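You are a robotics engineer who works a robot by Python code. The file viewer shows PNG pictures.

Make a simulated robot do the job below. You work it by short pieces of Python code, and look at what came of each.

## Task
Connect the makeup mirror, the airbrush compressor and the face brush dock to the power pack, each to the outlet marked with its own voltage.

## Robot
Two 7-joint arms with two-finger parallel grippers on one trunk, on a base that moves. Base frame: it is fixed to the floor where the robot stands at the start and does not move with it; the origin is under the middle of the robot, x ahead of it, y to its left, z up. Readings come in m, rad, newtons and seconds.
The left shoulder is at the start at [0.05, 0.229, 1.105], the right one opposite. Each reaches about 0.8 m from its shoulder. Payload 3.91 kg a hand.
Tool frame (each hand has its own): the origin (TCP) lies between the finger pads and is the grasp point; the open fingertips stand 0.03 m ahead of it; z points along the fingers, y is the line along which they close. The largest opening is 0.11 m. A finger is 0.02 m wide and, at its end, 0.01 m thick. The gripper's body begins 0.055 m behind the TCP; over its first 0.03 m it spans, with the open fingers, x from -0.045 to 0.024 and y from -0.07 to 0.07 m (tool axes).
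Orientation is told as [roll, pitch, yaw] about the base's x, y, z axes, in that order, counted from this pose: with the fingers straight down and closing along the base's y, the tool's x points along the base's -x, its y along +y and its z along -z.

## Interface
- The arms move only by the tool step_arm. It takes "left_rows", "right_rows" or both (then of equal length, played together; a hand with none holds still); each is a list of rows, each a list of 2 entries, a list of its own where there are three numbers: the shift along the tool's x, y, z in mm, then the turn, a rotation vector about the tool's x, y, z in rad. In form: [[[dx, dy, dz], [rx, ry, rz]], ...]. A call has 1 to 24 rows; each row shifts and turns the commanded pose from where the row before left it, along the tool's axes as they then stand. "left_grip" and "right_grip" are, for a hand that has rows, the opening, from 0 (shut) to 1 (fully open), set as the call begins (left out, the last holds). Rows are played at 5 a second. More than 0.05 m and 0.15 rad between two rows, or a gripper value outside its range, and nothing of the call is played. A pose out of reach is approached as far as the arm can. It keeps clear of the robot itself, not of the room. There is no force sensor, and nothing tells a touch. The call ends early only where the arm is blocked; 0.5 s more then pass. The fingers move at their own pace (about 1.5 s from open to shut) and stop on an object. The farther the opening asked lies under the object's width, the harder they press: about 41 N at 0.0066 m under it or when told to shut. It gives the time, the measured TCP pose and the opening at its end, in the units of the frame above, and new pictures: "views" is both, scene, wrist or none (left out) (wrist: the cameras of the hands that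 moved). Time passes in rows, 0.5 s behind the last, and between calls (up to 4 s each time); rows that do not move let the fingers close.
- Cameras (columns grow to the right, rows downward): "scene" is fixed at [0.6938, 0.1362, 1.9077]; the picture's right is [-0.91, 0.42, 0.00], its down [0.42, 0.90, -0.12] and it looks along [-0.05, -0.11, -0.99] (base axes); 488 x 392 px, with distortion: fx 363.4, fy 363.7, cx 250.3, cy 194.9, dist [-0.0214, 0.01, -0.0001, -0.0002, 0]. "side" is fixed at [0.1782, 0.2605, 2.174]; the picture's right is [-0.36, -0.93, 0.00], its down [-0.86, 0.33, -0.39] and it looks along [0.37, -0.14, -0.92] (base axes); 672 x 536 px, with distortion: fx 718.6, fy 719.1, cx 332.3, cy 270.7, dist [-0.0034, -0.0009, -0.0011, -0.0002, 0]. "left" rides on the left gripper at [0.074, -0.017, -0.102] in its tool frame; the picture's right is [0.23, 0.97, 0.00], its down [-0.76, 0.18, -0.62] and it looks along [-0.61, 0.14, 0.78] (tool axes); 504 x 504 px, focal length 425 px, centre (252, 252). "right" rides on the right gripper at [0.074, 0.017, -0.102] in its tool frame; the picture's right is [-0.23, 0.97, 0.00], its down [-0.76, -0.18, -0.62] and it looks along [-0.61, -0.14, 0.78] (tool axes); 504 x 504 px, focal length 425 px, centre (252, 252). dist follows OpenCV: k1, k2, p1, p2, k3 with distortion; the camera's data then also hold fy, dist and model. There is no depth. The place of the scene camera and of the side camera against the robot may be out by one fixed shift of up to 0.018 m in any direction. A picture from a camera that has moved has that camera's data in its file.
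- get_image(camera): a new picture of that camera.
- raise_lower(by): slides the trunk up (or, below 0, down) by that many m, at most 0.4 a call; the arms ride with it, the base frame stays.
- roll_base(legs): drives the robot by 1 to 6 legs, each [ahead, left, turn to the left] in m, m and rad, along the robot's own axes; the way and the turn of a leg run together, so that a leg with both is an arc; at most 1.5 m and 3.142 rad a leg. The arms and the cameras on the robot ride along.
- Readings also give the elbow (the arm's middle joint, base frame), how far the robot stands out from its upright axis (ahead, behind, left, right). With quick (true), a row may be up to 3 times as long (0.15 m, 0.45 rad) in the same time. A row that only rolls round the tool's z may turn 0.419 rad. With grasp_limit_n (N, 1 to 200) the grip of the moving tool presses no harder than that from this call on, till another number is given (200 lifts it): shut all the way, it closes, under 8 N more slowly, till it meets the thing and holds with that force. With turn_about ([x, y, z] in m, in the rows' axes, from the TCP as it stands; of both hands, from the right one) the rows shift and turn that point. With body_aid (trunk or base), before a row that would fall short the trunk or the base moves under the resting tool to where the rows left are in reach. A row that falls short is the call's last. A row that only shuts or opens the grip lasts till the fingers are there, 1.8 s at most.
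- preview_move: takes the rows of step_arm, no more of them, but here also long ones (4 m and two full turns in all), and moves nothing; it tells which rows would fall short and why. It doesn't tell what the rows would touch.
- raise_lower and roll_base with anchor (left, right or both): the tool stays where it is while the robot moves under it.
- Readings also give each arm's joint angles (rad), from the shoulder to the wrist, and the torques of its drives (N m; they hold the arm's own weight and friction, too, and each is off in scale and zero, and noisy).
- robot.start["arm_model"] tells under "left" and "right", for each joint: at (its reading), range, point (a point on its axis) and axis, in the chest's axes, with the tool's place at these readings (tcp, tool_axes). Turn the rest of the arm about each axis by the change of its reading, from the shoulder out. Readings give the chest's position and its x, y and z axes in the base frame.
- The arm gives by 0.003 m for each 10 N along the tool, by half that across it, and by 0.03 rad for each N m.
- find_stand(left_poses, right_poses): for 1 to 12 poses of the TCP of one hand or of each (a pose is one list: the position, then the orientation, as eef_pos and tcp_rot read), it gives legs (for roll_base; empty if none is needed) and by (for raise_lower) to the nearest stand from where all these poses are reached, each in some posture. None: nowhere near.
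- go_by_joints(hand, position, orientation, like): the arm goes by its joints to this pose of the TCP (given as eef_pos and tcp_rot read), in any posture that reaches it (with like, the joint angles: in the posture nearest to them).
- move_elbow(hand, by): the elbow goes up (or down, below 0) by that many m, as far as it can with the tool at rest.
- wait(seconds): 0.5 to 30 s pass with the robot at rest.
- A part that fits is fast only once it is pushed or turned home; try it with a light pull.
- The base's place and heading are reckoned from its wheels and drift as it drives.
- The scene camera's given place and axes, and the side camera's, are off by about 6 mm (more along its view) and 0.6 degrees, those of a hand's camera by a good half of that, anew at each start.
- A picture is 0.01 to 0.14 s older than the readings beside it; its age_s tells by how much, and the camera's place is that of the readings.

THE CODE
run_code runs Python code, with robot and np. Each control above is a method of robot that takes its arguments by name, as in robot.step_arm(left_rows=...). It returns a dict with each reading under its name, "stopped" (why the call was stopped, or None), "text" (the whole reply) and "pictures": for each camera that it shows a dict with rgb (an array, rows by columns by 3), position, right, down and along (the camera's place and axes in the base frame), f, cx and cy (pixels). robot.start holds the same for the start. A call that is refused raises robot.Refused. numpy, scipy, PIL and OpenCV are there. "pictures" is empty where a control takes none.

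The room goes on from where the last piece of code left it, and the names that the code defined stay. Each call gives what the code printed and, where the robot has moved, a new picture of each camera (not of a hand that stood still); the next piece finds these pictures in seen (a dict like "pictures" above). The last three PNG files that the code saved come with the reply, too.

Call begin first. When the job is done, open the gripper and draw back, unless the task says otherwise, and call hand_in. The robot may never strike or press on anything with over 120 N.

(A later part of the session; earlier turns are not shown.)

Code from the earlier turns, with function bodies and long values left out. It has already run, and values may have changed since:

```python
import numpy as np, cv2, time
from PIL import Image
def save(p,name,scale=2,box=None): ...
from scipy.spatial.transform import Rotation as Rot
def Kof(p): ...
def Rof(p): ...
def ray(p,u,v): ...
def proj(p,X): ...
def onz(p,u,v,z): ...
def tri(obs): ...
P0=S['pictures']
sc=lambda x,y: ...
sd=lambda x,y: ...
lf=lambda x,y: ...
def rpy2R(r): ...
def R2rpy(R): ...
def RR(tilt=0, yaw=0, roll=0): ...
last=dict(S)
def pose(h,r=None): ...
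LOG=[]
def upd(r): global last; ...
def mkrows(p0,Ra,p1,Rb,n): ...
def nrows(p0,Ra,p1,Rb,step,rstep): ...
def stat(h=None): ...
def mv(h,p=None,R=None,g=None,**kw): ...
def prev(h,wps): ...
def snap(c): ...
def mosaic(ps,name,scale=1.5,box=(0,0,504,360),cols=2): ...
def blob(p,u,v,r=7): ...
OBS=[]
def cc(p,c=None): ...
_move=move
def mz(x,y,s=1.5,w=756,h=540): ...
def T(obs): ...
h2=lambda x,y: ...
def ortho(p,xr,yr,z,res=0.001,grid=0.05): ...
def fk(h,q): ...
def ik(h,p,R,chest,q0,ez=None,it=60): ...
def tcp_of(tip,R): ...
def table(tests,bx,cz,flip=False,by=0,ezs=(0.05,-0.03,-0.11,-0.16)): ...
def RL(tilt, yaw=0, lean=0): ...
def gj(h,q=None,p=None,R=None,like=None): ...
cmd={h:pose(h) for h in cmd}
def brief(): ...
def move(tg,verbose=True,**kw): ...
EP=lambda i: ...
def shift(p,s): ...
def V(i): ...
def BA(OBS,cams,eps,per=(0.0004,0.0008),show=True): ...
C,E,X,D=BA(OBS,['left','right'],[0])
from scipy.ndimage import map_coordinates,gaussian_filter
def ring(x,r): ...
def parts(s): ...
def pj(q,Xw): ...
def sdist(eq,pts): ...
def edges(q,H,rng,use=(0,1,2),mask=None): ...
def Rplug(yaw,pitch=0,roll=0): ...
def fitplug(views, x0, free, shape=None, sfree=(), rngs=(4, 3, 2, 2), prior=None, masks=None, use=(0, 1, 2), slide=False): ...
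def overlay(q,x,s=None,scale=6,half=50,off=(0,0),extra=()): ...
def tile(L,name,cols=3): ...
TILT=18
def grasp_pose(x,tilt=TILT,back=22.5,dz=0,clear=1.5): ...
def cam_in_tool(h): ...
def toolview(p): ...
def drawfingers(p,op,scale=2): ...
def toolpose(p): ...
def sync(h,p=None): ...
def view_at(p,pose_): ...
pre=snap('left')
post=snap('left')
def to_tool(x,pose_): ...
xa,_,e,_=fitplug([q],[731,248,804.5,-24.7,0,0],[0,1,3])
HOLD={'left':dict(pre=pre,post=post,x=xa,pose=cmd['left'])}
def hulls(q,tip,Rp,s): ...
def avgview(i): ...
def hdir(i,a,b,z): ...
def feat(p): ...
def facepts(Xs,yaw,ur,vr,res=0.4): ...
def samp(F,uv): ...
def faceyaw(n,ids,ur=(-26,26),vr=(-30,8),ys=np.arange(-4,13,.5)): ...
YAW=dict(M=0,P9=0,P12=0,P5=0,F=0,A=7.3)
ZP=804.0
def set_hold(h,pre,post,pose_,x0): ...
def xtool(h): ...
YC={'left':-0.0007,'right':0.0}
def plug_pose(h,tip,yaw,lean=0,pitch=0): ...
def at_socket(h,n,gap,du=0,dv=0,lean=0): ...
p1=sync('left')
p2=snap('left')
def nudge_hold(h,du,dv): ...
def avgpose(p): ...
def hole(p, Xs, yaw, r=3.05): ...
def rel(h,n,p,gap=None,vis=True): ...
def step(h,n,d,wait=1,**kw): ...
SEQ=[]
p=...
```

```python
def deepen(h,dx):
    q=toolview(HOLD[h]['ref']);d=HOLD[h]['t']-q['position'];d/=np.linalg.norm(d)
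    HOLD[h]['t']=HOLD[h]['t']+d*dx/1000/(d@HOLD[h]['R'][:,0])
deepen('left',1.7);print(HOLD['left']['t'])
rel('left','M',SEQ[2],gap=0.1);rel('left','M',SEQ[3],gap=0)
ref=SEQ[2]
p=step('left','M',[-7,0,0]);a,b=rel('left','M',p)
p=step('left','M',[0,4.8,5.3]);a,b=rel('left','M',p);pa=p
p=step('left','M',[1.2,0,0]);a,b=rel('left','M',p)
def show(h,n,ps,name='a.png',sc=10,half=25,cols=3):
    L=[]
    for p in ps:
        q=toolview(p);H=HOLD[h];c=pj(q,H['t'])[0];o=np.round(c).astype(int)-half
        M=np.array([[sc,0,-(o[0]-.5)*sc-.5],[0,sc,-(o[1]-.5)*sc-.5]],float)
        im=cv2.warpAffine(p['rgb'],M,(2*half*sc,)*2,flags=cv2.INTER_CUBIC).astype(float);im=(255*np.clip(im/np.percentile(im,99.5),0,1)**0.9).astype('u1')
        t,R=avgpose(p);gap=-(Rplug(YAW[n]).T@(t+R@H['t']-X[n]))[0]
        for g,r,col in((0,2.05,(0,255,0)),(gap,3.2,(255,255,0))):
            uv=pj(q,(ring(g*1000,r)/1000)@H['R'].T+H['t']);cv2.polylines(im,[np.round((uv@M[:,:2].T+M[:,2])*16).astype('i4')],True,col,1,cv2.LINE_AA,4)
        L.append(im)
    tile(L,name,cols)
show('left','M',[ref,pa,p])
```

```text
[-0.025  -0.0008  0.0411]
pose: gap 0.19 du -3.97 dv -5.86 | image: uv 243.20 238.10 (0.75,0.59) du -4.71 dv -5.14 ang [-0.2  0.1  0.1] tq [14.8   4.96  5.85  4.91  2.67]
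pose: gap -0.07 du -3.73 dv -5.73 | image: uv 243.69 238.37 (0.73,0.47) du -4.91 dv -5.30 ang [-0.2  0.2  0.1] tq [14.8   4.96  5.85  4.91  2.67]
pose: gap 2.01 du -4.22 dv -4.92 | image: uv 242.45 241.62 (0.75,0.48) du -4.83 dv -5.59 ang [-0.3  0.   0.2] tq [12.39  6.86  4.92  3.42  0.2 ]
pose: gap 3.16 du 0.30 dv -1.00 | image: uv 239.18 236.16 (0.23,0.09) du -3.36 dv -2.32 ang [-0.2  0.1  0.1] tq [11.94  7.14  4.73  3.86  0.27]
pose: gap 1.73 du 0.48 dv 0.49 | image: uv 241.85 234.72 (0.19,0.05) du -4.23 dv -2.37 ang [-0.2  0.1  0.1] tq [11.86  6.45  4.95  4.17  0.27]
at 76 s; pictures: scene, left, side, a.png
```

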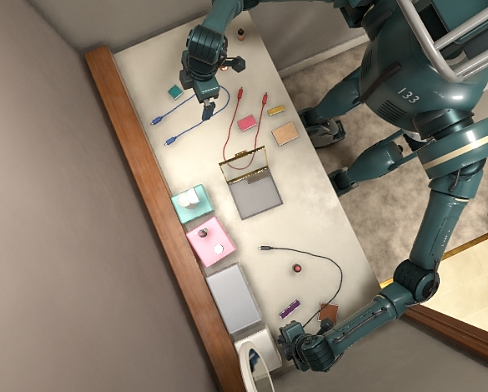

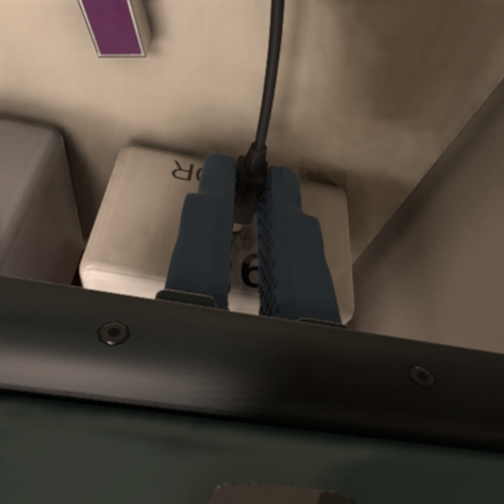

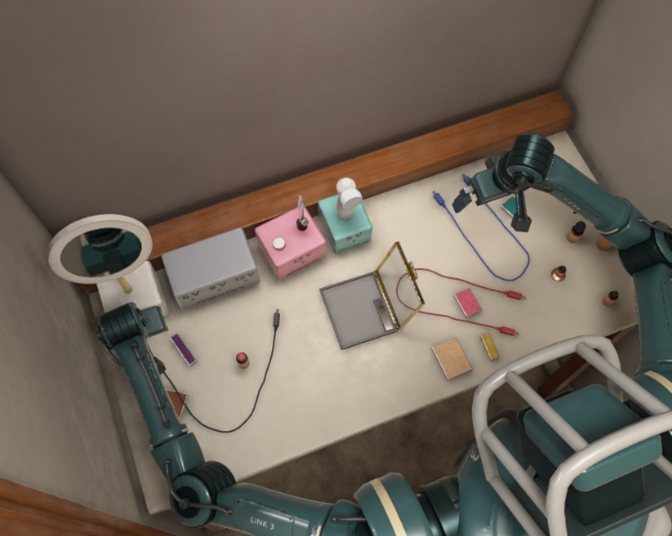

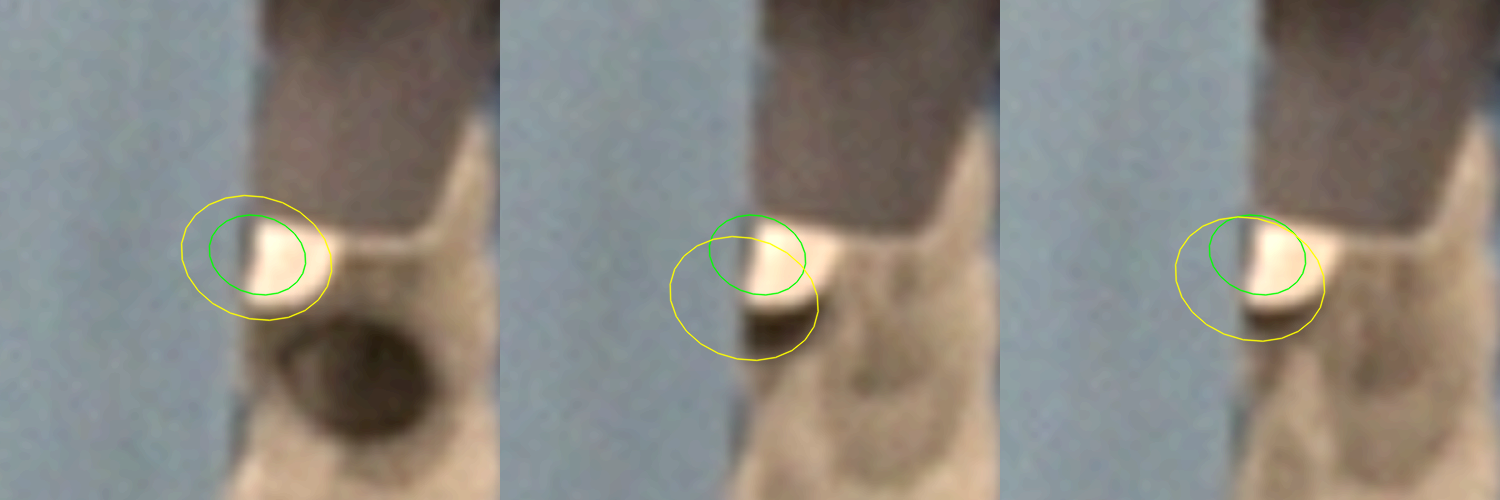

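```python
def force(h):
    q=np.array(last[h+'_joint angles']);t,R,P,A=fk(h,q);tip=t+R@HOLD[h]['t'];a=R@HOLD[h]['R'][:,0]
    lev=np.cross(A,tip-P)@a;return lev,np.array(last[h+'_joint torques'])
def push(h,n,total,dx=1.0,fmax=18,base=None,stopgap=-9.6):
    lev,t0=force(h);t0=t0 if base is None else base;ps=[]
    for i in range(int(round(total/dx))):
        p=step(h,n,[dx,0,0],wait=0);ps.append(p);lev,t=force(h)
        w=np.array([0,0,0,0,1,1,0.]);F=(w*lev*(t-t0)).sum()/(w*lev**2).sum()
        tt,R=avgpose(p);v=Rplug(YAW[n]).T@(tt+R@HOLD[h]['t']-X[n])*1000
        c=Rplug(YAW[n]).T@(cmd[h][0]+cmd[h][1]@HOLD[h]['t']-X[n])*1000
        print('in %.1f du %.1f dv %.1f | cmd in %.1f | F %.1f N'%(*v,c[0],F),(t-t0).round(2))
        if F>fmax:break
    return ps,t0
ps,t0=push('left','M',10,fmax=15)
show('left','M',ps[1::max(1,len(ps)//5)][:5]+[ps[-1]],sc=6,half=40)
```

```text
in -1.2 du 0.1 dv -0.8 | cmd in -0.6 | F -0.2 N [ 0.68 -0.49 -0.47 -0.38 -0.11 -0.03  0.03]
in 0.8 du 0.4 dv -1.4 | cmd in 0.4 | F 1.8 N [ 2.56 -0.56  0.51  0.12  0.01  0.38  0.01]
in 0.7 du -0.4 dv -1.3 | cmd in 1.4 | F 3.9 N [ 3.18 -1.24  0.79  0.53  0.21  0.82  0.03]
in 2.7 du -0.1 dv -1.0 | cmd in 2.4 | F 4.5 N [ 3.42 -0.68  0.76  0.51  0.05  0.96  0.04]
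in 3.5 du -0.2 dv -2.9 | cmd in 3.4 | F 5.9 N [ 4.22 -0.52  0.91  0.79 -0.1   1.27 -0.06]
in 3.6 du -0.1 dv -2.9 | cmd in 4.4 | F 6.8 N [ 4.22 -0.92  1.29  0.61 -0.14  1.47  0.02]
in 4.3 du 0.1 dv -1.7 | cmd in 5.4 | F 7.8 N [ 4.28 -1.53  0.79  0.56  0.15  1.65  0.01]
in 4.3 du 0.7 dv -1.1 | cmd in 6.4 | F 8.6 N [ 4.28 -2.38  0.77  0.89  0.1   1.82 -0.03]
!! off target left [-1.6  0.8 -0.6] 0.89
in 4.6 du 0.7 dv -1.7 | cmd in 7.4 | F 9.2 N [ 4.95 -2.14  1.24  1.16  0.02  1.96  0.01]
!! off target left [-2.1  0.8 -0.6] 0.96
in 5.6 du 0.8 dv -1.5 | cmd in 8.4 | F 10.8 N [ 4.51 -2.72  1.09  0.85  0.13  2.28  0.  ]
at 81 s; pictures: scene, left, side, a.png
```

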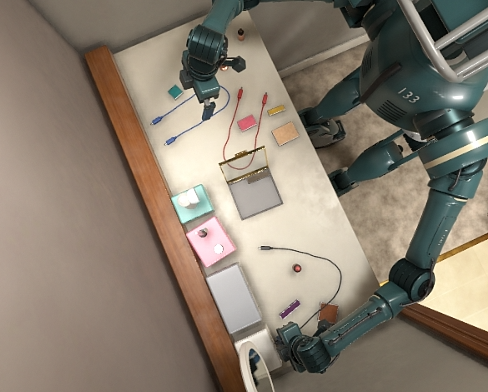

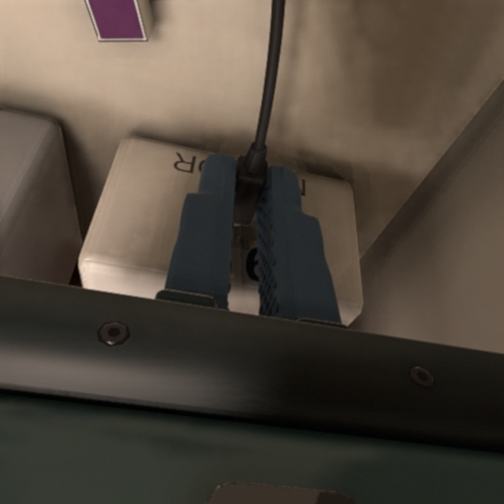

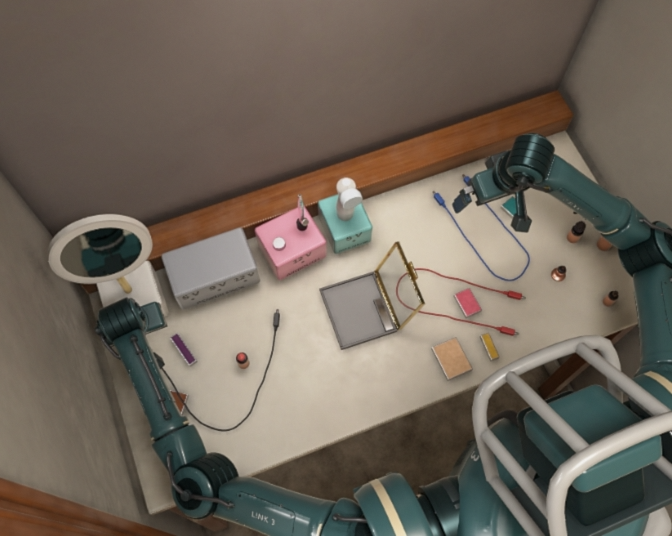

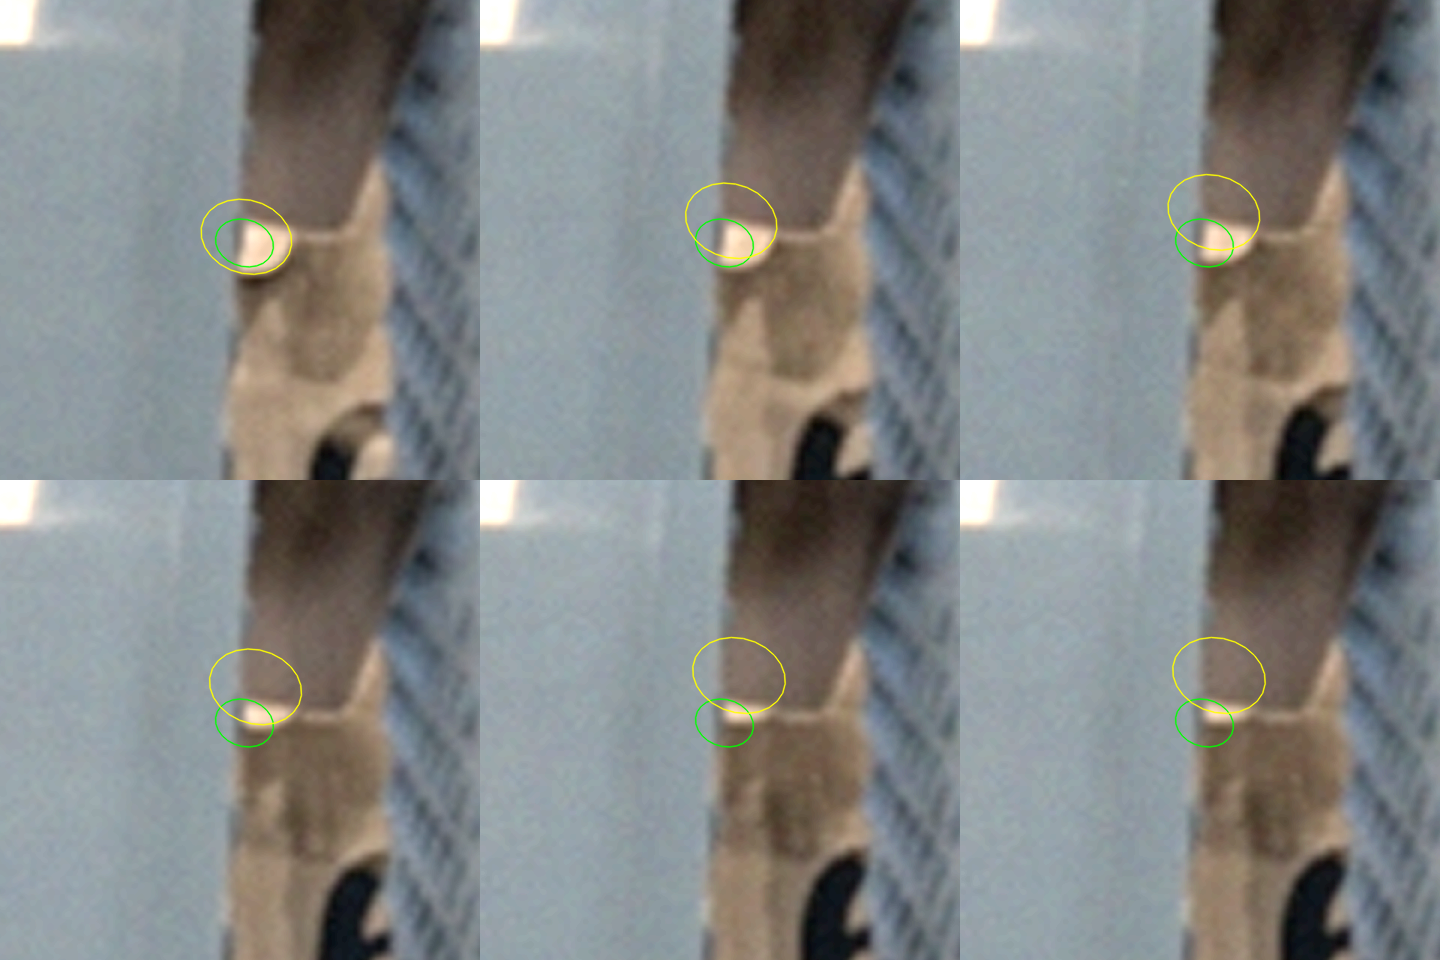

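```python
def turn_tip(h,n,pitch=0,yaw=0):
    p,R=cmd[h];tip=p+R@HOLD[h]['t'];Rs=Rplug(YAW[n]);dR=Rs@Rplug(yaw,pitch)@Rs.T
    mv(h,tip-dR@R@HOLD[h]['t'],dR@R,verbose=False)
def push(h,n,total,dx=1.0,fmax=18,base=None):
    lev,t0=force(h);t0=t0 if base is None else base;ps=[]
    for i in range(int(round(total/abs(dx)))):
        _move({h:(cmd[h][0]+Rplug(YAW[n])[:,0]*dx/1000,None)},verbose=False);p=snap(h);ps.append(p);lev,t=force(h)
        w=np.array([0,0,0,0,1,1,0.]);F=(w*lev*(t-t0)).sum()/(w*lev**2).sum()
        tt,R=avgpose(p);v=Rplug(YAW[n]).T@(tt+R@HOLD[h]['t']-X[n])*1000
        c=Rplug(YAW[n]).T@(cmd[h][0]+cmd[h][1]@HOLD[h]['t']-X[n])*1000
        ang=np.degrees(Rot.from_matrix(Rplug(YAW[n]).T@R@HOLD[h]['R']).as_rotvec())
        print('in %.1f du %.1f dv %.1f | cmd in %.1f | F %.1f N'%(*v,c[0],F),'ang',ang.round(1),(t-t0).round(1))
        if abs(F)>fmax:break
    return ps,t0
turn_tip('left','M',0.7)
ps,_=push('left','M',9,fmax=21,base=t0)
show('left','M',ps[-6:],sc=6,half=40)
```

```text
!! off target left [-1.8  0.8 -0.5] 1.16
in 7.3 du 0.4 dv -1.0 | cmd in 9.4 | F 9.7 N ang [-0.4  0.2  0.1] [ 4.1 -1.8  1.4  1.3  0.   2.1  0. ]
in 8.4 du -0.3 dv -1.1 | cmd in 10.4 | F 9.5 N ang [-0.3  0.3  0.1] [ 4.7 -2.2  1.1  1.2  0.1  2.   0. ]
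in 8.8 du 0.3 dv -2.1 | cmd in 11.4 | F 9.9 N ang [-0.2  0.2  0.2] [ 4.2 -2.1  0.9  1.2  0.2  2.1  0. ]
in 9.2 du 0.3 dv -2.1 | cmd in 12.4 | F 10.8 N ang [-0.3  0.3  0.2] [ 4.7 -2.5  1.   0.8  0.1  2.3 -0. ]
in 9.2 du 0.3 dv -2.1 | cmd in 13.4 | F 11.5 N ang [-0.3  0.4  0.2] [ 5.1 -3.2  0.8  1.   0.   2.5  0. ]
in 10.6 du 0.6 dv -1.4 | cmd in 14.4 | F 12.4 N ang [-0.3  0.2  0.1] [ 3.9 -2.6  1.5  1.5  0.3  2.6  0.1]
in 11.7 du 0.6 dv -1.2 | cmd in 15.4 | F 12.6 N ang [-0.4  0.2  0.1] [ 4.7 -3.1  1.   0.8  0.   2.7  0. ]
in 11.7 du 0.6 dv -1.3 | cmd in 16.4 | F 12.9 N ang [-0.4  0.2  0.1] [ 4.5 -2.8  1.1  1.6  0.1  2.7  0.1]
in 13.4 du 0.9 dv -0.6 | cmd in 17.4 | F 12.6 N ang [-0.4  0.2  0.1] [ 4.7 -3.3  1.5  1.   0.1  2.7  0.1]
at 85 s; pictures: scene, left, side, a.png
```

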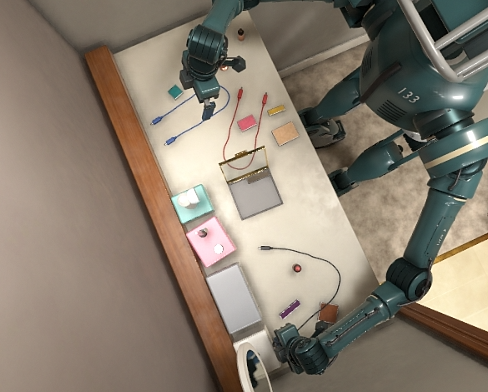

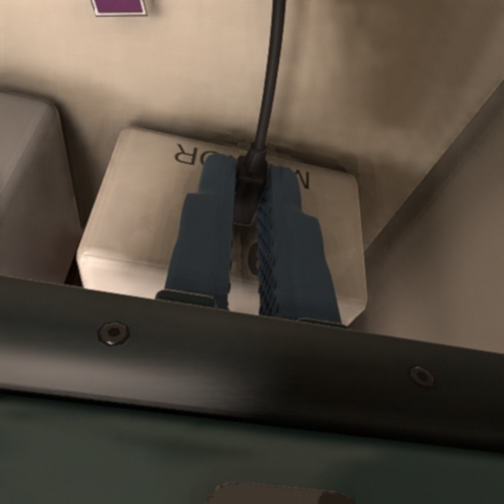

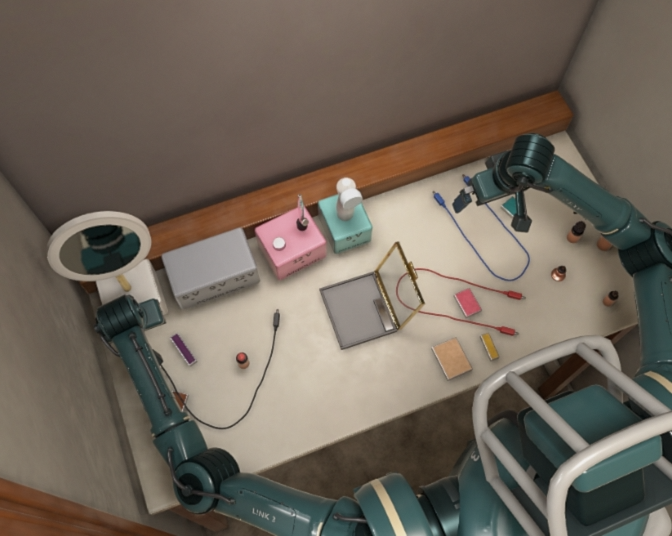

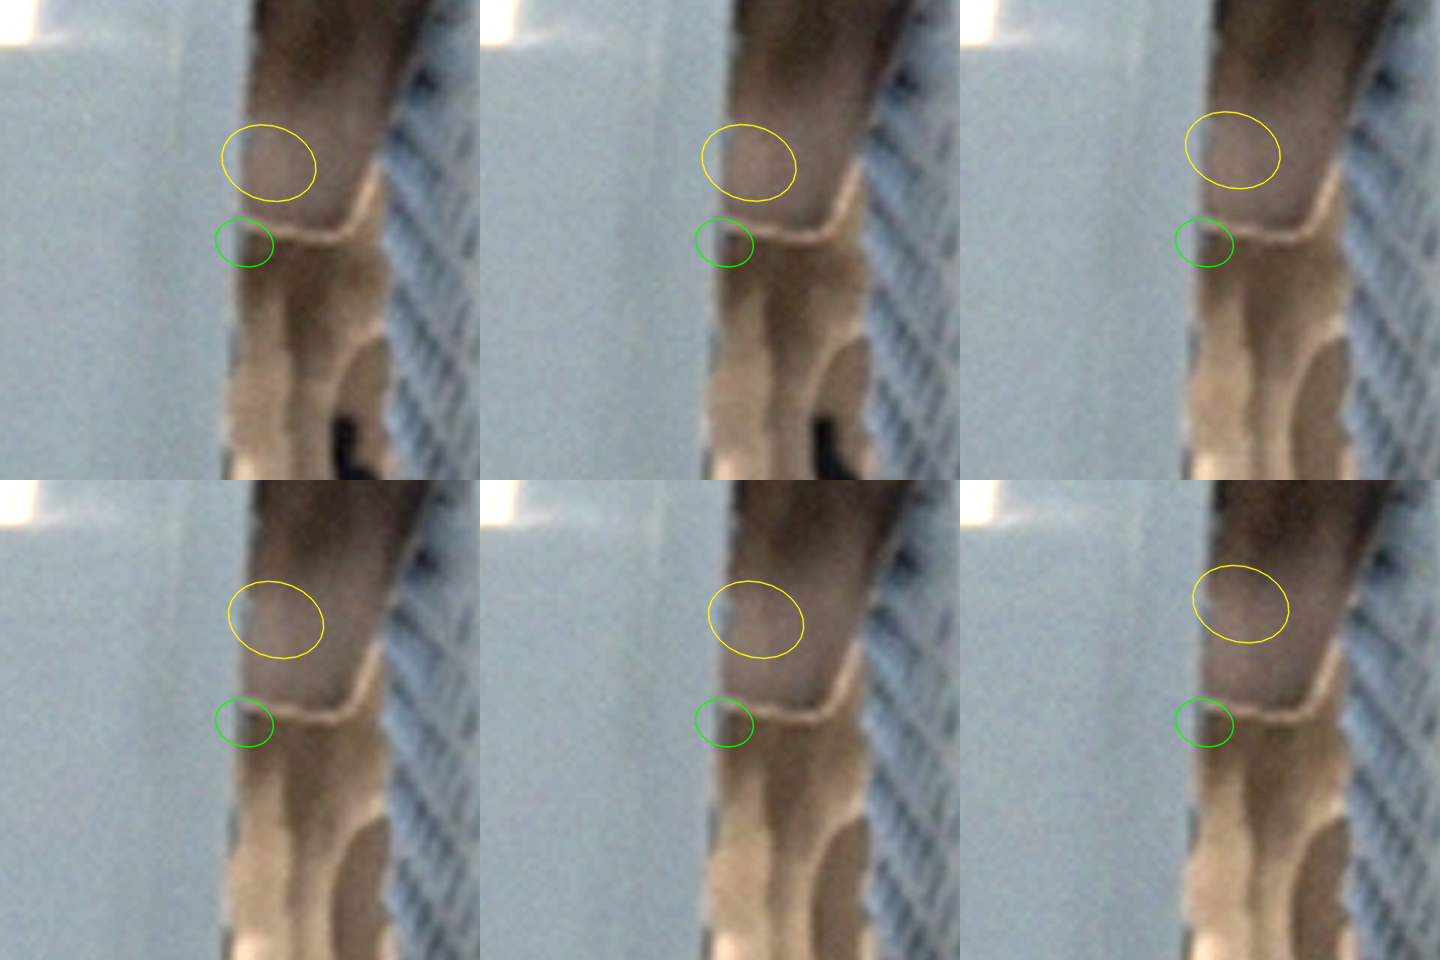

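```python
def fingermask(p):
    # 1 where the picture shows the room, 0 on gripper, plug and cable
    h=p['cam'];m=np.ones((504,504),'u1')
    poly={'left':[(203,150),(240,150),(246,135),(258,0),(300,0),(272,140),(272,162),(298,166),(306,208),(324,212),(342,315),(352,322),(504,345),(504,504),(0,504),(0,273),(152,289),(165,282),(182,190),(194,188)]}
    cv2.fillPoly(m,[np.array(poly[h] if h in poly else FM[h],'i4')],0);return m
def facetrack(h,n,p,refs,d0=5,free_uv=False,ur=(-45,45),vr=(-34,26),plot=None):
    W=facepts(X[n],YAW[n],ur,vr,0.35);sh=W.shape[:2];W=W.reshape(-1,3);T_=[]
    for i in refs:
        of=np.array([(u,v) for j,m,u,v in OBS if j==i and m==n][0])-pj(V(i),X[n])[0];T_.append(samp(feat(LOG[i]),pj(V(i),W)+of))
    T_=np.mean(T_,0);Lc=(W-X[n]);t,R=avgpose(p);q=view_at(p,(t,R));F=feat(p);mk=fingermask(p).astype('f4');tip=t+R@HOLD[h]['t'];Rs=Rplug(YAW[n])
    def ev(z):
        uv=pj(q,tip-Rs@np.array(z[:3])/1000+Lc@Rplug(z[3]).T);m=samp(mk,uv)>0.99;a=samp(F,uv)
        return np.corrcoef(np.clip(a[m],0,.45),np.clip(T_[m],0,.45))[0,1],a*m
    ds=np.arange(d0-8,d0+8,.5);c=[ev([d,0,0,0])[0] for d in ds];d=ds[np.nanargmax(c)]
    from scipy.optimize import minimize
    f=(lambda z:list(z)) if free_uv else (lambda z:[z[0],z[1],0,z[3]])
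    z0=np.array([d,0,0,0]);s=minimize(lambda z:-ev(f(z))[0]+1e-4*z[2]**2+2e-4*z[3]**2,z0,method='Nelder-Mead',options=dict(initial_simplex=np.vstack([z0,z0+np.eye(4)*0.7]),xatol=.03,fatol=1e-4))
    z=np.array(f(s.x));print('depth %.2f du %.2f dv %.2f yaw %.1f ncc %.2f'%(*z,-s.fun))
    a=ev(z)[1];im=np.stack([a,T_,T_],1).reshape(*sh,3);return z,cv2.resize(np.clip(im*500,0,255).astype('u1'),None,fx=2,fy=2)
L=[]
for p in [ref,pa]+[LOG[ps[0]['id']-k] for k in(9,5,1)]+[ps[0],ps[2],ps[4],ps[-1]]:
    if p is ref: continue
    z,im=facetrack('left','M',p,[21],d0=4);L.append(im)
facetrack('left','M',ps[-1],[21],d0=4,free_uv=True)
tile(L[-6:],'a.png',3)
s_=snap('side');save(np.hstack([P0['side']['rgb'][190:350,30:200],s_['rgb'][190:350,30:200]]),'b.png',4)
```

```text
depth -3.39 du -0.22 dv 0.00 yaw -1.3 ncc 0.98
depth -0.33 du -0.24 dv 0.00 yaw -0.2 ncc 0.96
depth 2.01 du -0.16 dv 0.00 yaw 0.0 ncc 0.95
depth 4.40 du -0.22 dv 0.00 yaw 0.4 ncc 0.93
depth 6.50 du -0.21 dv 0.00 yaw 0.2 ncc 0.93
depth 8.40 du -0.32 dv 0.00 yaw 0.2 ncc 0.92
depth 8.88 du -0.28 dv 0.00 yaw 0.2 ncc 0.92
depth 9.08 du -0.20 dv 0.00 yaw 0.3 ncc 0.92
depth 9.69 du -0.17 dv -0.67 yaw 0.2 ncc 0.92
at 85 s; pictures: a.png, b.png
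```

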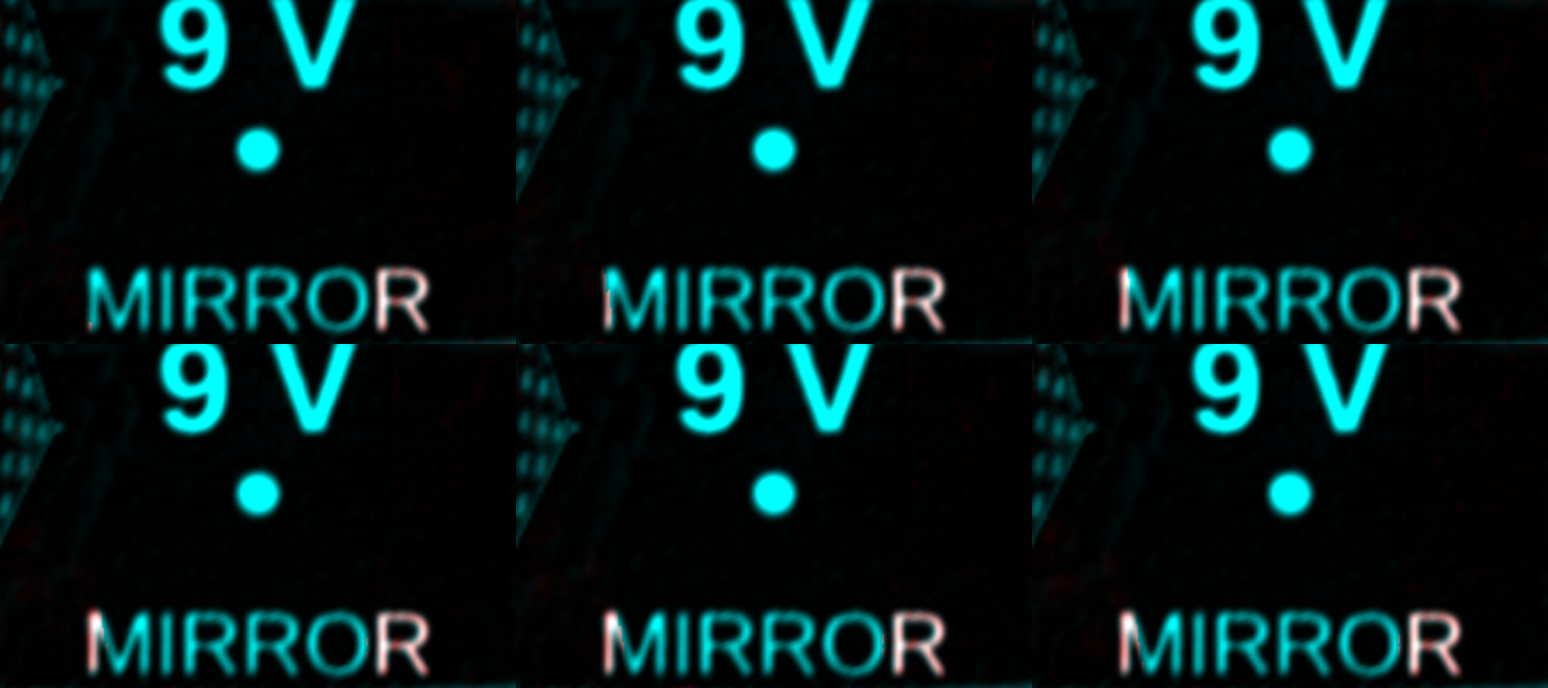

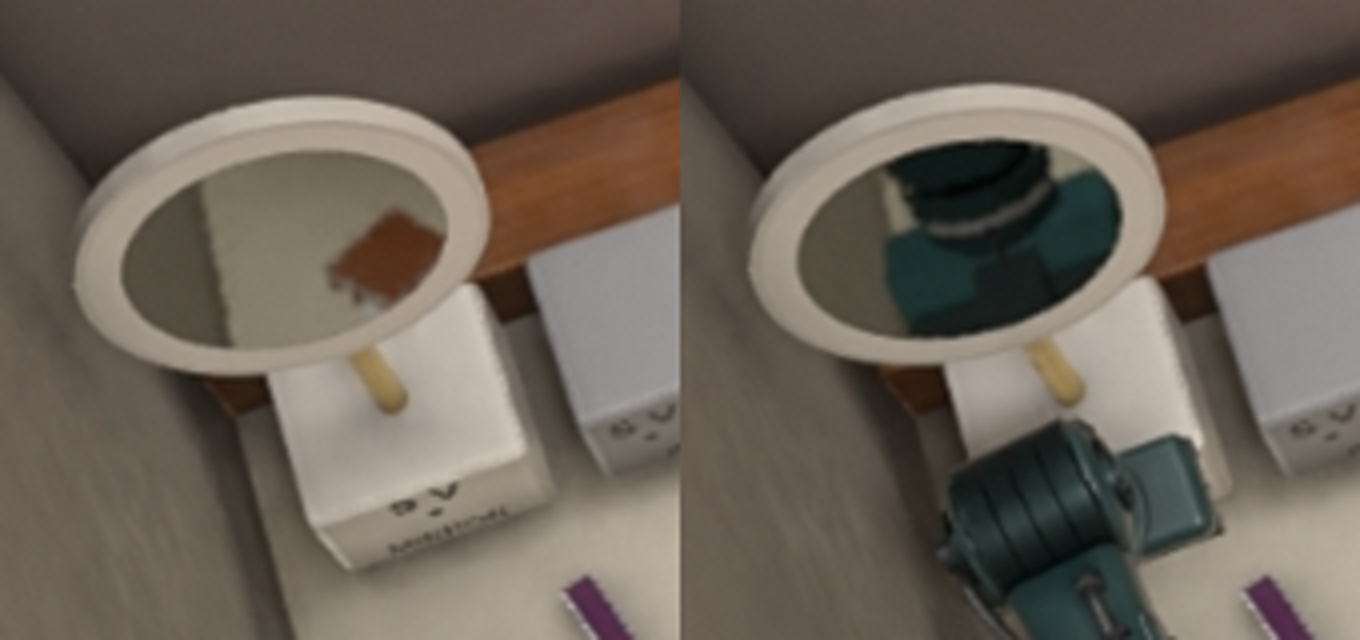

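```python
turn_tip('left','M',-0.5)
ps,_=push('left','M',3,dx=-1,fmax=30,base=t0)
facetrack('left','M',ps[-1],[21],d0=8)
for i in range(4):
    ps,_=push('left','M',0.8,dx=-0.8,fmax=30,base=t0)
    z,_=facetrack('left','M',ps[-1],[21],d0=8)
    lev,t=force('left');F=(t-t0)[5]/lev[5]
    if F<-2.5 or z[0]<8.3:break
```

```text
!! off target left [-3.2  0.7  0.7] 0.7
in 13.0 du 0.4 dv -0.5 | cmd in 16.4 | F 10.9 N ang [-0.1  0.4  0.1] [ 4.3 -2.   1.3  1.4  0.3  2.3  0.1]
in 13.0 du 0.4 dv -0.6 | cmd in 15.4 | F 10.5 N ang [-0.1  0.4  0.1] [ 4.7 -2.6  1.1  1.4  0.2  2.2  0. ]
in 12.8 du 0.4 dv -0.8 | cmd in 14.4 | F 6.9 N ang [-0.2  0.4  0.2] [ 4.7 -2.1  0.7  1.1  0.4  1.4  0. ]
depth 9.03 du -0.25 dv 0.00 yaw 0.3 ncc 0.92
in 13.3 du 0.7 dv -1.4 | cmd in 13.6 | F 5.3 N ang [-0.3  0.2  0.1] [ 3.3 -1.2  1.   1.1  0.4  1.1  0.1]
depth 8.86 du -0.25 dv 0.00 yaw 0.1 ncc 0.92
in 13.3 du 0.7 dv -1.4 | cmd in 12.8 | F 4.4 N ang [-0.3  0.2  0.1] [ 3.4 -0.9  0.8  1.3  0.3  0.9  0.1]
depth 8.92 du -0.24 dv 0.00 yaw 0.3 ncc 0.92
in 12.9 du 0.6 dv -1.0 | cmd in 12.0 | F 1.6 N ang [-0.2  0.   0.2] [ 3.2 -0.9  0.6  1.   0.5  0.3  0. ]
depth 8.93 du -0.26 dv 0.00 yaw 0.3 ncc 0.92
in 12.9 du 0.7 dv -1.0 | cmd in 11.2 | F -1.1 N ang [-0.2 -0.   0.2] [ 2.  -0.2  0.7  1.2  0.6 -0.3  0. ]
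depth 8.87 du -0.25 dv 0.00 yaw 0.1 ncc 0.92
at 89 s; pictures: scene, side
```

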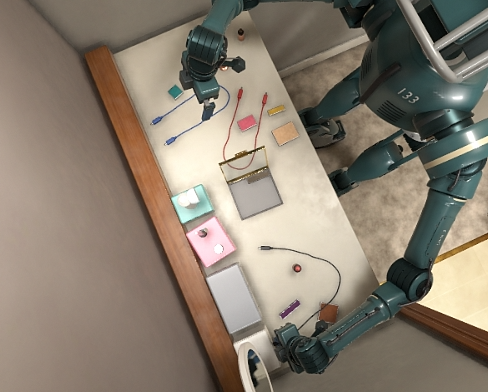

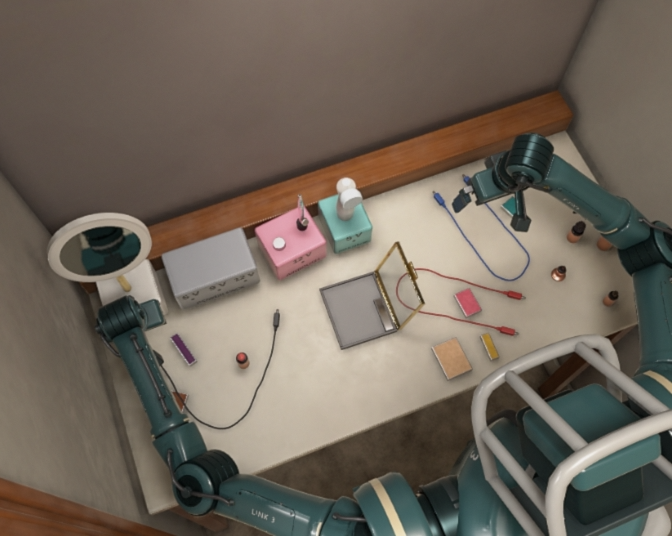

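```python
ps,_=push('left','M',0.7,dx=-0.7,fmax=30,base=t0);facetrack('left','M',ps[-1],[21],d0=8)
ps,_=push('left','M',2.4,dx=1.2,fmax=30,base=t0);facetrack('left','M',ps[-1],[21],d0=8)
mv('left',g=0.27);mv('left',verbose=False);a=snap('left')
p,R=cmd['left'];mv('left',p-0.02*R[:,2],step=0.006)
mv('left',[0.70,0.40,0.92],RR(TILT,10),step=0.015);b=snap('left')
mosaic([a,b],'a.png',3,(130,60,430,300))
```

```text
in 13.3 du 0.4 dv -1.3 | cmd in 10.5 | F -1.4 N ang [-0.2 -0.1  0.2] [ 2.3 -0.8  0.5  0.9  0.5 -0.4 -0. ]
depth 8.92 du -0.26 dv 0.00 yaw 0.2 ncc 0.92
in 13.3 du 0.4 dv -1.4 | cmd in 11.7 | F -1.5 N ang [-0.2 -0.1  0.2] [ 2.6 -0.7  0.4  0.9  0.5 -0.4 -0. ]
in 12.5 du 0.6 dv -1.5 | cmd in 12.9 | F 3.7 N ang [-0.3  0.1  0.2] [ 4.1 -1.4  0.5  0.8  0.1  0.8 -0. ]
depth 8.90 du -0.30 dv 0.00 yaw 0.2 ncc 0.92
left [0.7439 0.4369 0.87  ] [ -0.52 -18.16   0.46] open 0.0296 err mm [0.8 0.6 0.1] elbow [0.3906 0.3862 1.0047] q [ 1.    0.82 -0.57  0.96  0.97 -1.45 -0.11]
   out y 0.495 -0.507 chest z 1.109
left [0.7386 0.436  0.8896] [ -0.57 -18.28   0.4 ] open 0.0296 err mm [ 1.7 -0.3  0.7] elbow [0.3886 0.3957 1.0104] q [ 1.    0.84 -0.56  1.02  0.98 -1.5  -0.09]
   out y 0.495 -0.507 chest z 1.109
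left [0.7    0.4006 0.9209] [ -0.52 -17.99  10.31] open 0.0296 err mm [0.  0.6 0.9] elbow [0.3561 0.4116 1.0022] q [ 0.9   0.93 -0.5   1.37  0.98 -1.64  0.29]
   out y 0.482 -0.507 chest z 1.109
at 94 s; pictures: scene, left, side, a.png
```

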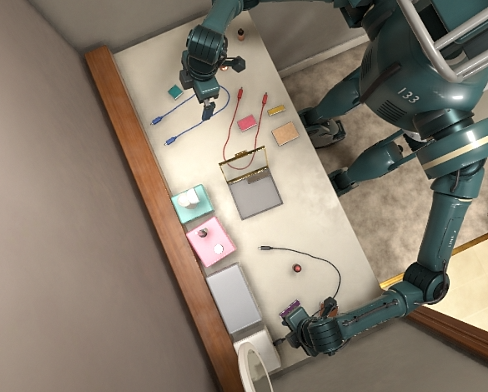

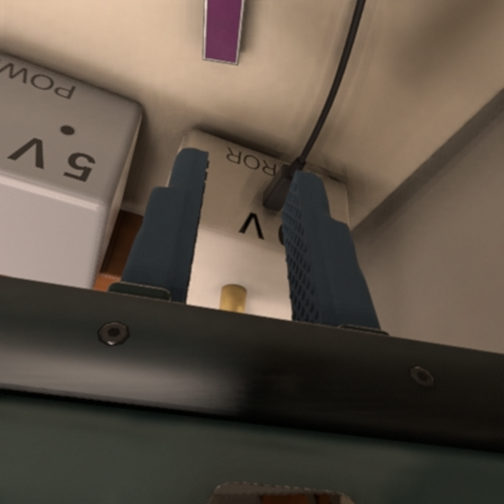

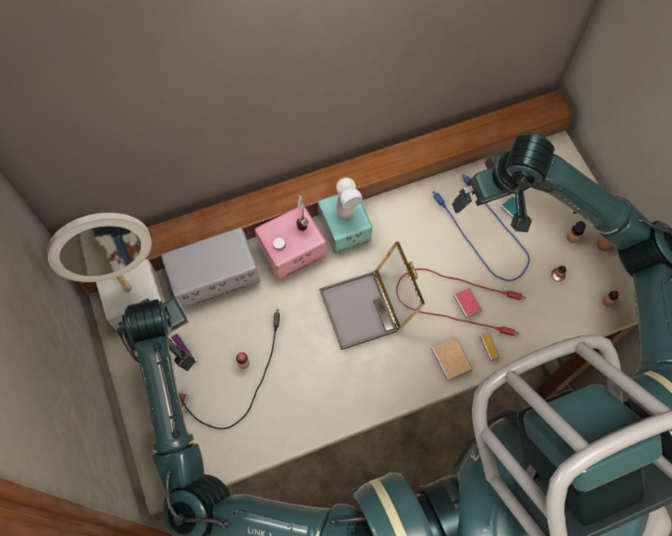

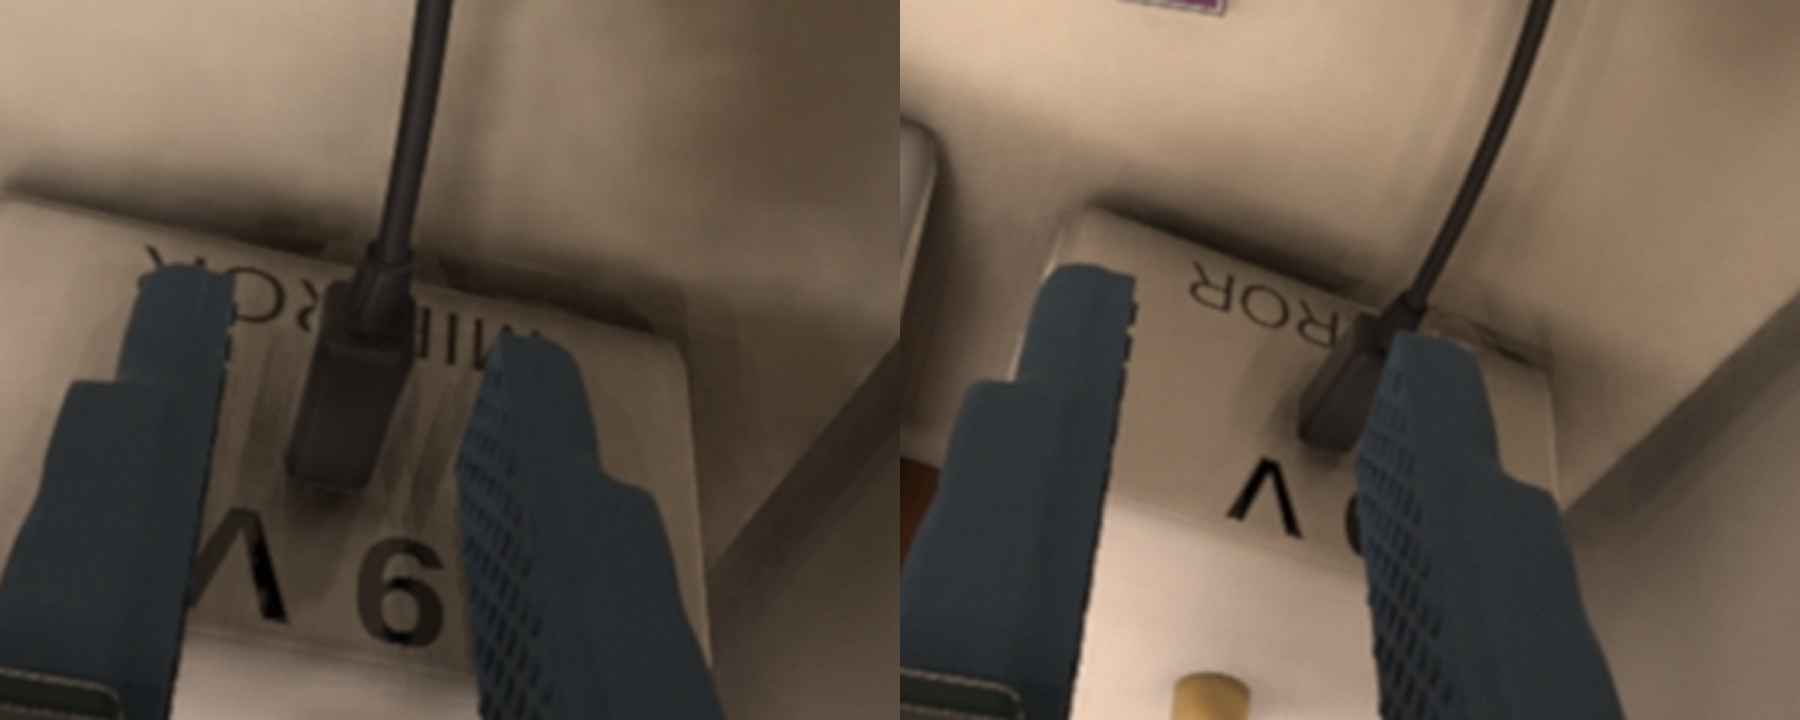

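```python
xb1=np.array([699.5,175.3,803.0,-24,0,0])
mv('left',[0.68,0.28,0.95],RR(TILT,-10),step=0.02);a=snap('left')
pg,Rg=grasp_pose(xb1,dz=0.04);mv('left',pg,Rg,g=0.3,step=0.015);mv('left',verbose=False);p=snap('left')
q=view_at(p,avgpose(p))
xb,_,e,_=fitplug([q],xb1,[0,1,3],rngs=(8,5,3,2));print(xb,e)
xb2,_,e,_=fitplug([q],xb,[0,1,2,3]);print(xb2,e)
tile([overlay(q,xb2,None,5,70)],'a.png',1)
Image.fromarray(ortho(snap('scene'),(0.4,0.9),(0.0,0.6),0.803,0.0007)).save('b.png')
```

```text
left [0.68   0.2811 0.9522] [ -0.4  -18.16 -10.14] open 0.0296 err mm [0.  1.1 2.2] elbow [0.3754 0.3981 0.9983] q [ 0.94  0.87 -0.57  1.65  1.09 -1.75  0.28]
   out y 0.474 -0.506 chest z 1.108
left [0.6699 0.1875 0.8759] [ -0.17 -18.05 -23.95] open 0.0328 err mm [-0.6 -0.7  2.8] elbow [0.383  0.3718 0.9575] q [ 0.83  0.74 -0.69  1.73  1.   -1.63  0.22]
   out y 0.447 -0.506 chest z 1.108
[697.9058 174.406  803.     -25.2716   0.       0.    ] 0.2606840707242952
[696.7104 174.7681 804.5027 -25.2602   0.       0.    ] 0.1435392491281391
at 99 s; pictures: scene, left, side, a.png, b.png
```

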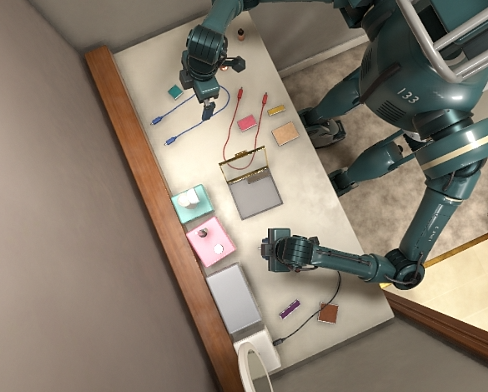

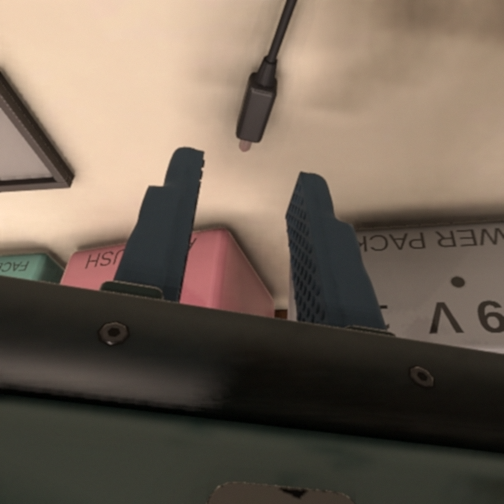

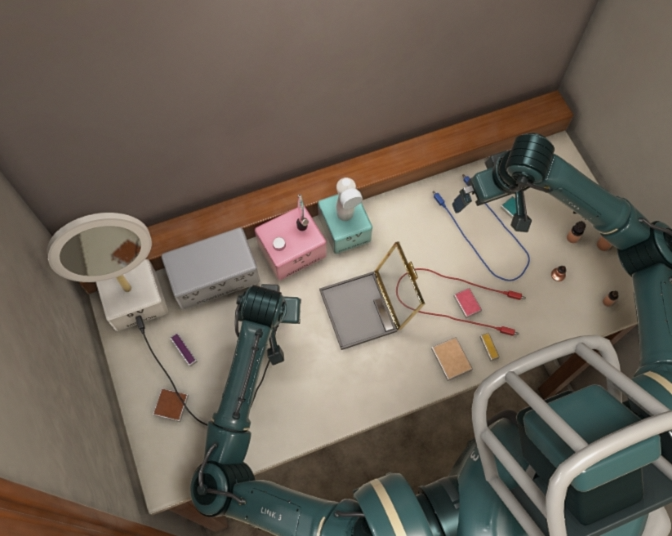

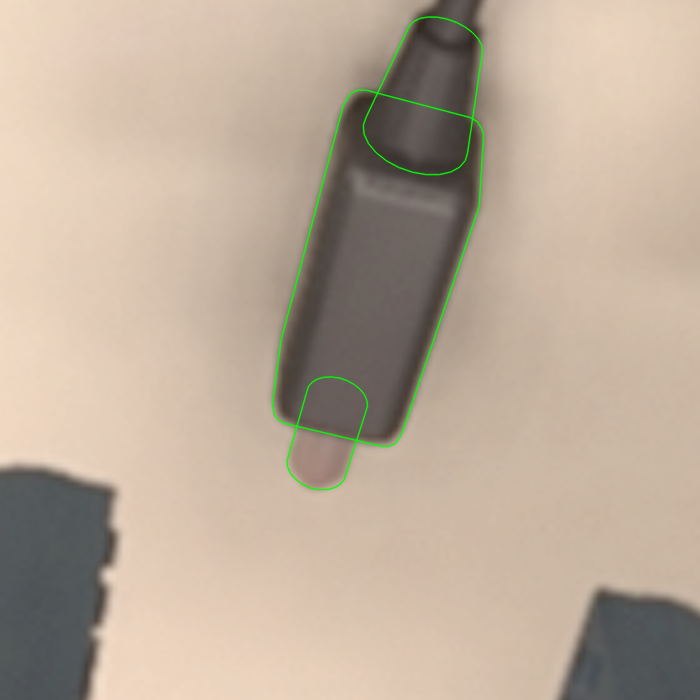

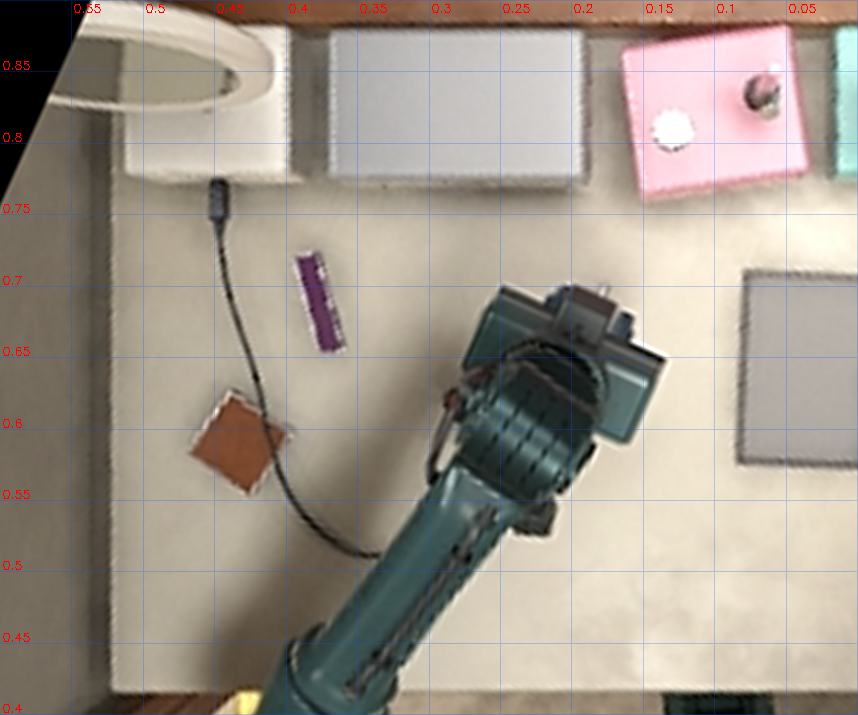

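```python
def grasp_pose(x,tilt=TILT,back=22.5,dz=0,low=3.2,h='left'):
    d=Rplug(x[3])[:,0];R=RR(tilt,x[3])
    tip=np.array(x[:3])/1000-d*back/1000-R[:,1]*YC[h];tip[2]+=(-low+10*np.sin(np.radians(tilt)))/1000+dz
    return tcp_of(tip,R),R
def look(h,x,rngs=(5,3,2,2)):
    p=snap(h);q=view_at(p,avgpose(p))
    xa,_,e,_=fitplug([q],x,[0,1,3],rngs=rngs);xb,_,e,_=fitplug([q],xa,[0,1,2,3],rngs=(3,2))
    print('plug',xb[:4].round(1),'res',round(e,2),'hand-cmd',((avgpose(p)[0]-cmd[h][0])*1000).round(1));return p,xb
def set_hold(h,pre,post,x):
    t,Rp=to_tool(x,avgpose(pre))
    ax=Rp[:,0].copy();c=t-ax*0.0225;ax[1]=0;ax/=np.linalg.norm(ax);Rp=np.c_[ax,[0,1,0],np.cross(ax,[0,1,0])]
    print('grip centre in tool',(c*1000).round(1));c[1]=YC[h];t=c+ax*0.0225
    HOLD[h]=dict(t=t,R=Rp,ref=post);print('tip in tool',t*1000)
def resync(h,p,k=1.0):
    t,R=avgpose(p);cmd[h]=(cmd[h][0]+k*(t-cmd[h][0]),Rot.from_rotvec(k*Rot.from_matrix(R@cmd[h][1].T).as_rotvec()).as_matrix()@cmd[h][1])
YC['left']=-0.0009
resync('left',p,0.7)
mv('left',*grasp_pose(xb2,dz=0.009),step=0.01);mv('left',verbose=False);p,x=look('left',xb2)
resync('left',p,0.5)
mv('left',*grasp_pose(x),step=0.004);mv('left',verbose=False);pre,x=look('left',x)
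print('grip centre in tool',(lambda a:(a[0]-a[1][:,0]*0.0225)*1000)(to_tool(x,avgpose(pre))))
tile([overlay(view_at(pre,avgpose(pre)),x,None,5,70)],'a.png',1)
```

```text
left [0.6696 0.189  0.8416] [ -0.17 -18.11 -24.87] open 0.0328 err mm [ 1.2 -0.1 -0.3] elbow [0.371  0.3715 0.9495] q [ 0.76  0.75 -0.7   1.71  0.98 -1.55  0.18]
   out y 0.448 -0.506 chest z 1.108
plug [699.3 174.1 803.2 -25.2] res 0.18 hand-cmd [1.6 0.1 0.3]
left [0.6713 0.1879 0.8316] [ -0.29 -18.11 -24.87] open 0.0328 err mm [ 0.4 -0.5 -0. ] elbow [0.3715 0.3693 0.9403] q [ 0.75  0.74 -0.71  1.7   0.96 -1.52  0.18]
   out y 0.446 -0.506 chest z 1.108
plug [698.5 174.4 803.7 -25.3] res 0.14 hand-cmd [ 0.8 -0.1  0.5]
grip centre in tool [ 1.5177 -1.0673 29.4249]
at 101 s; pictures: scene, left, side, a.png
```

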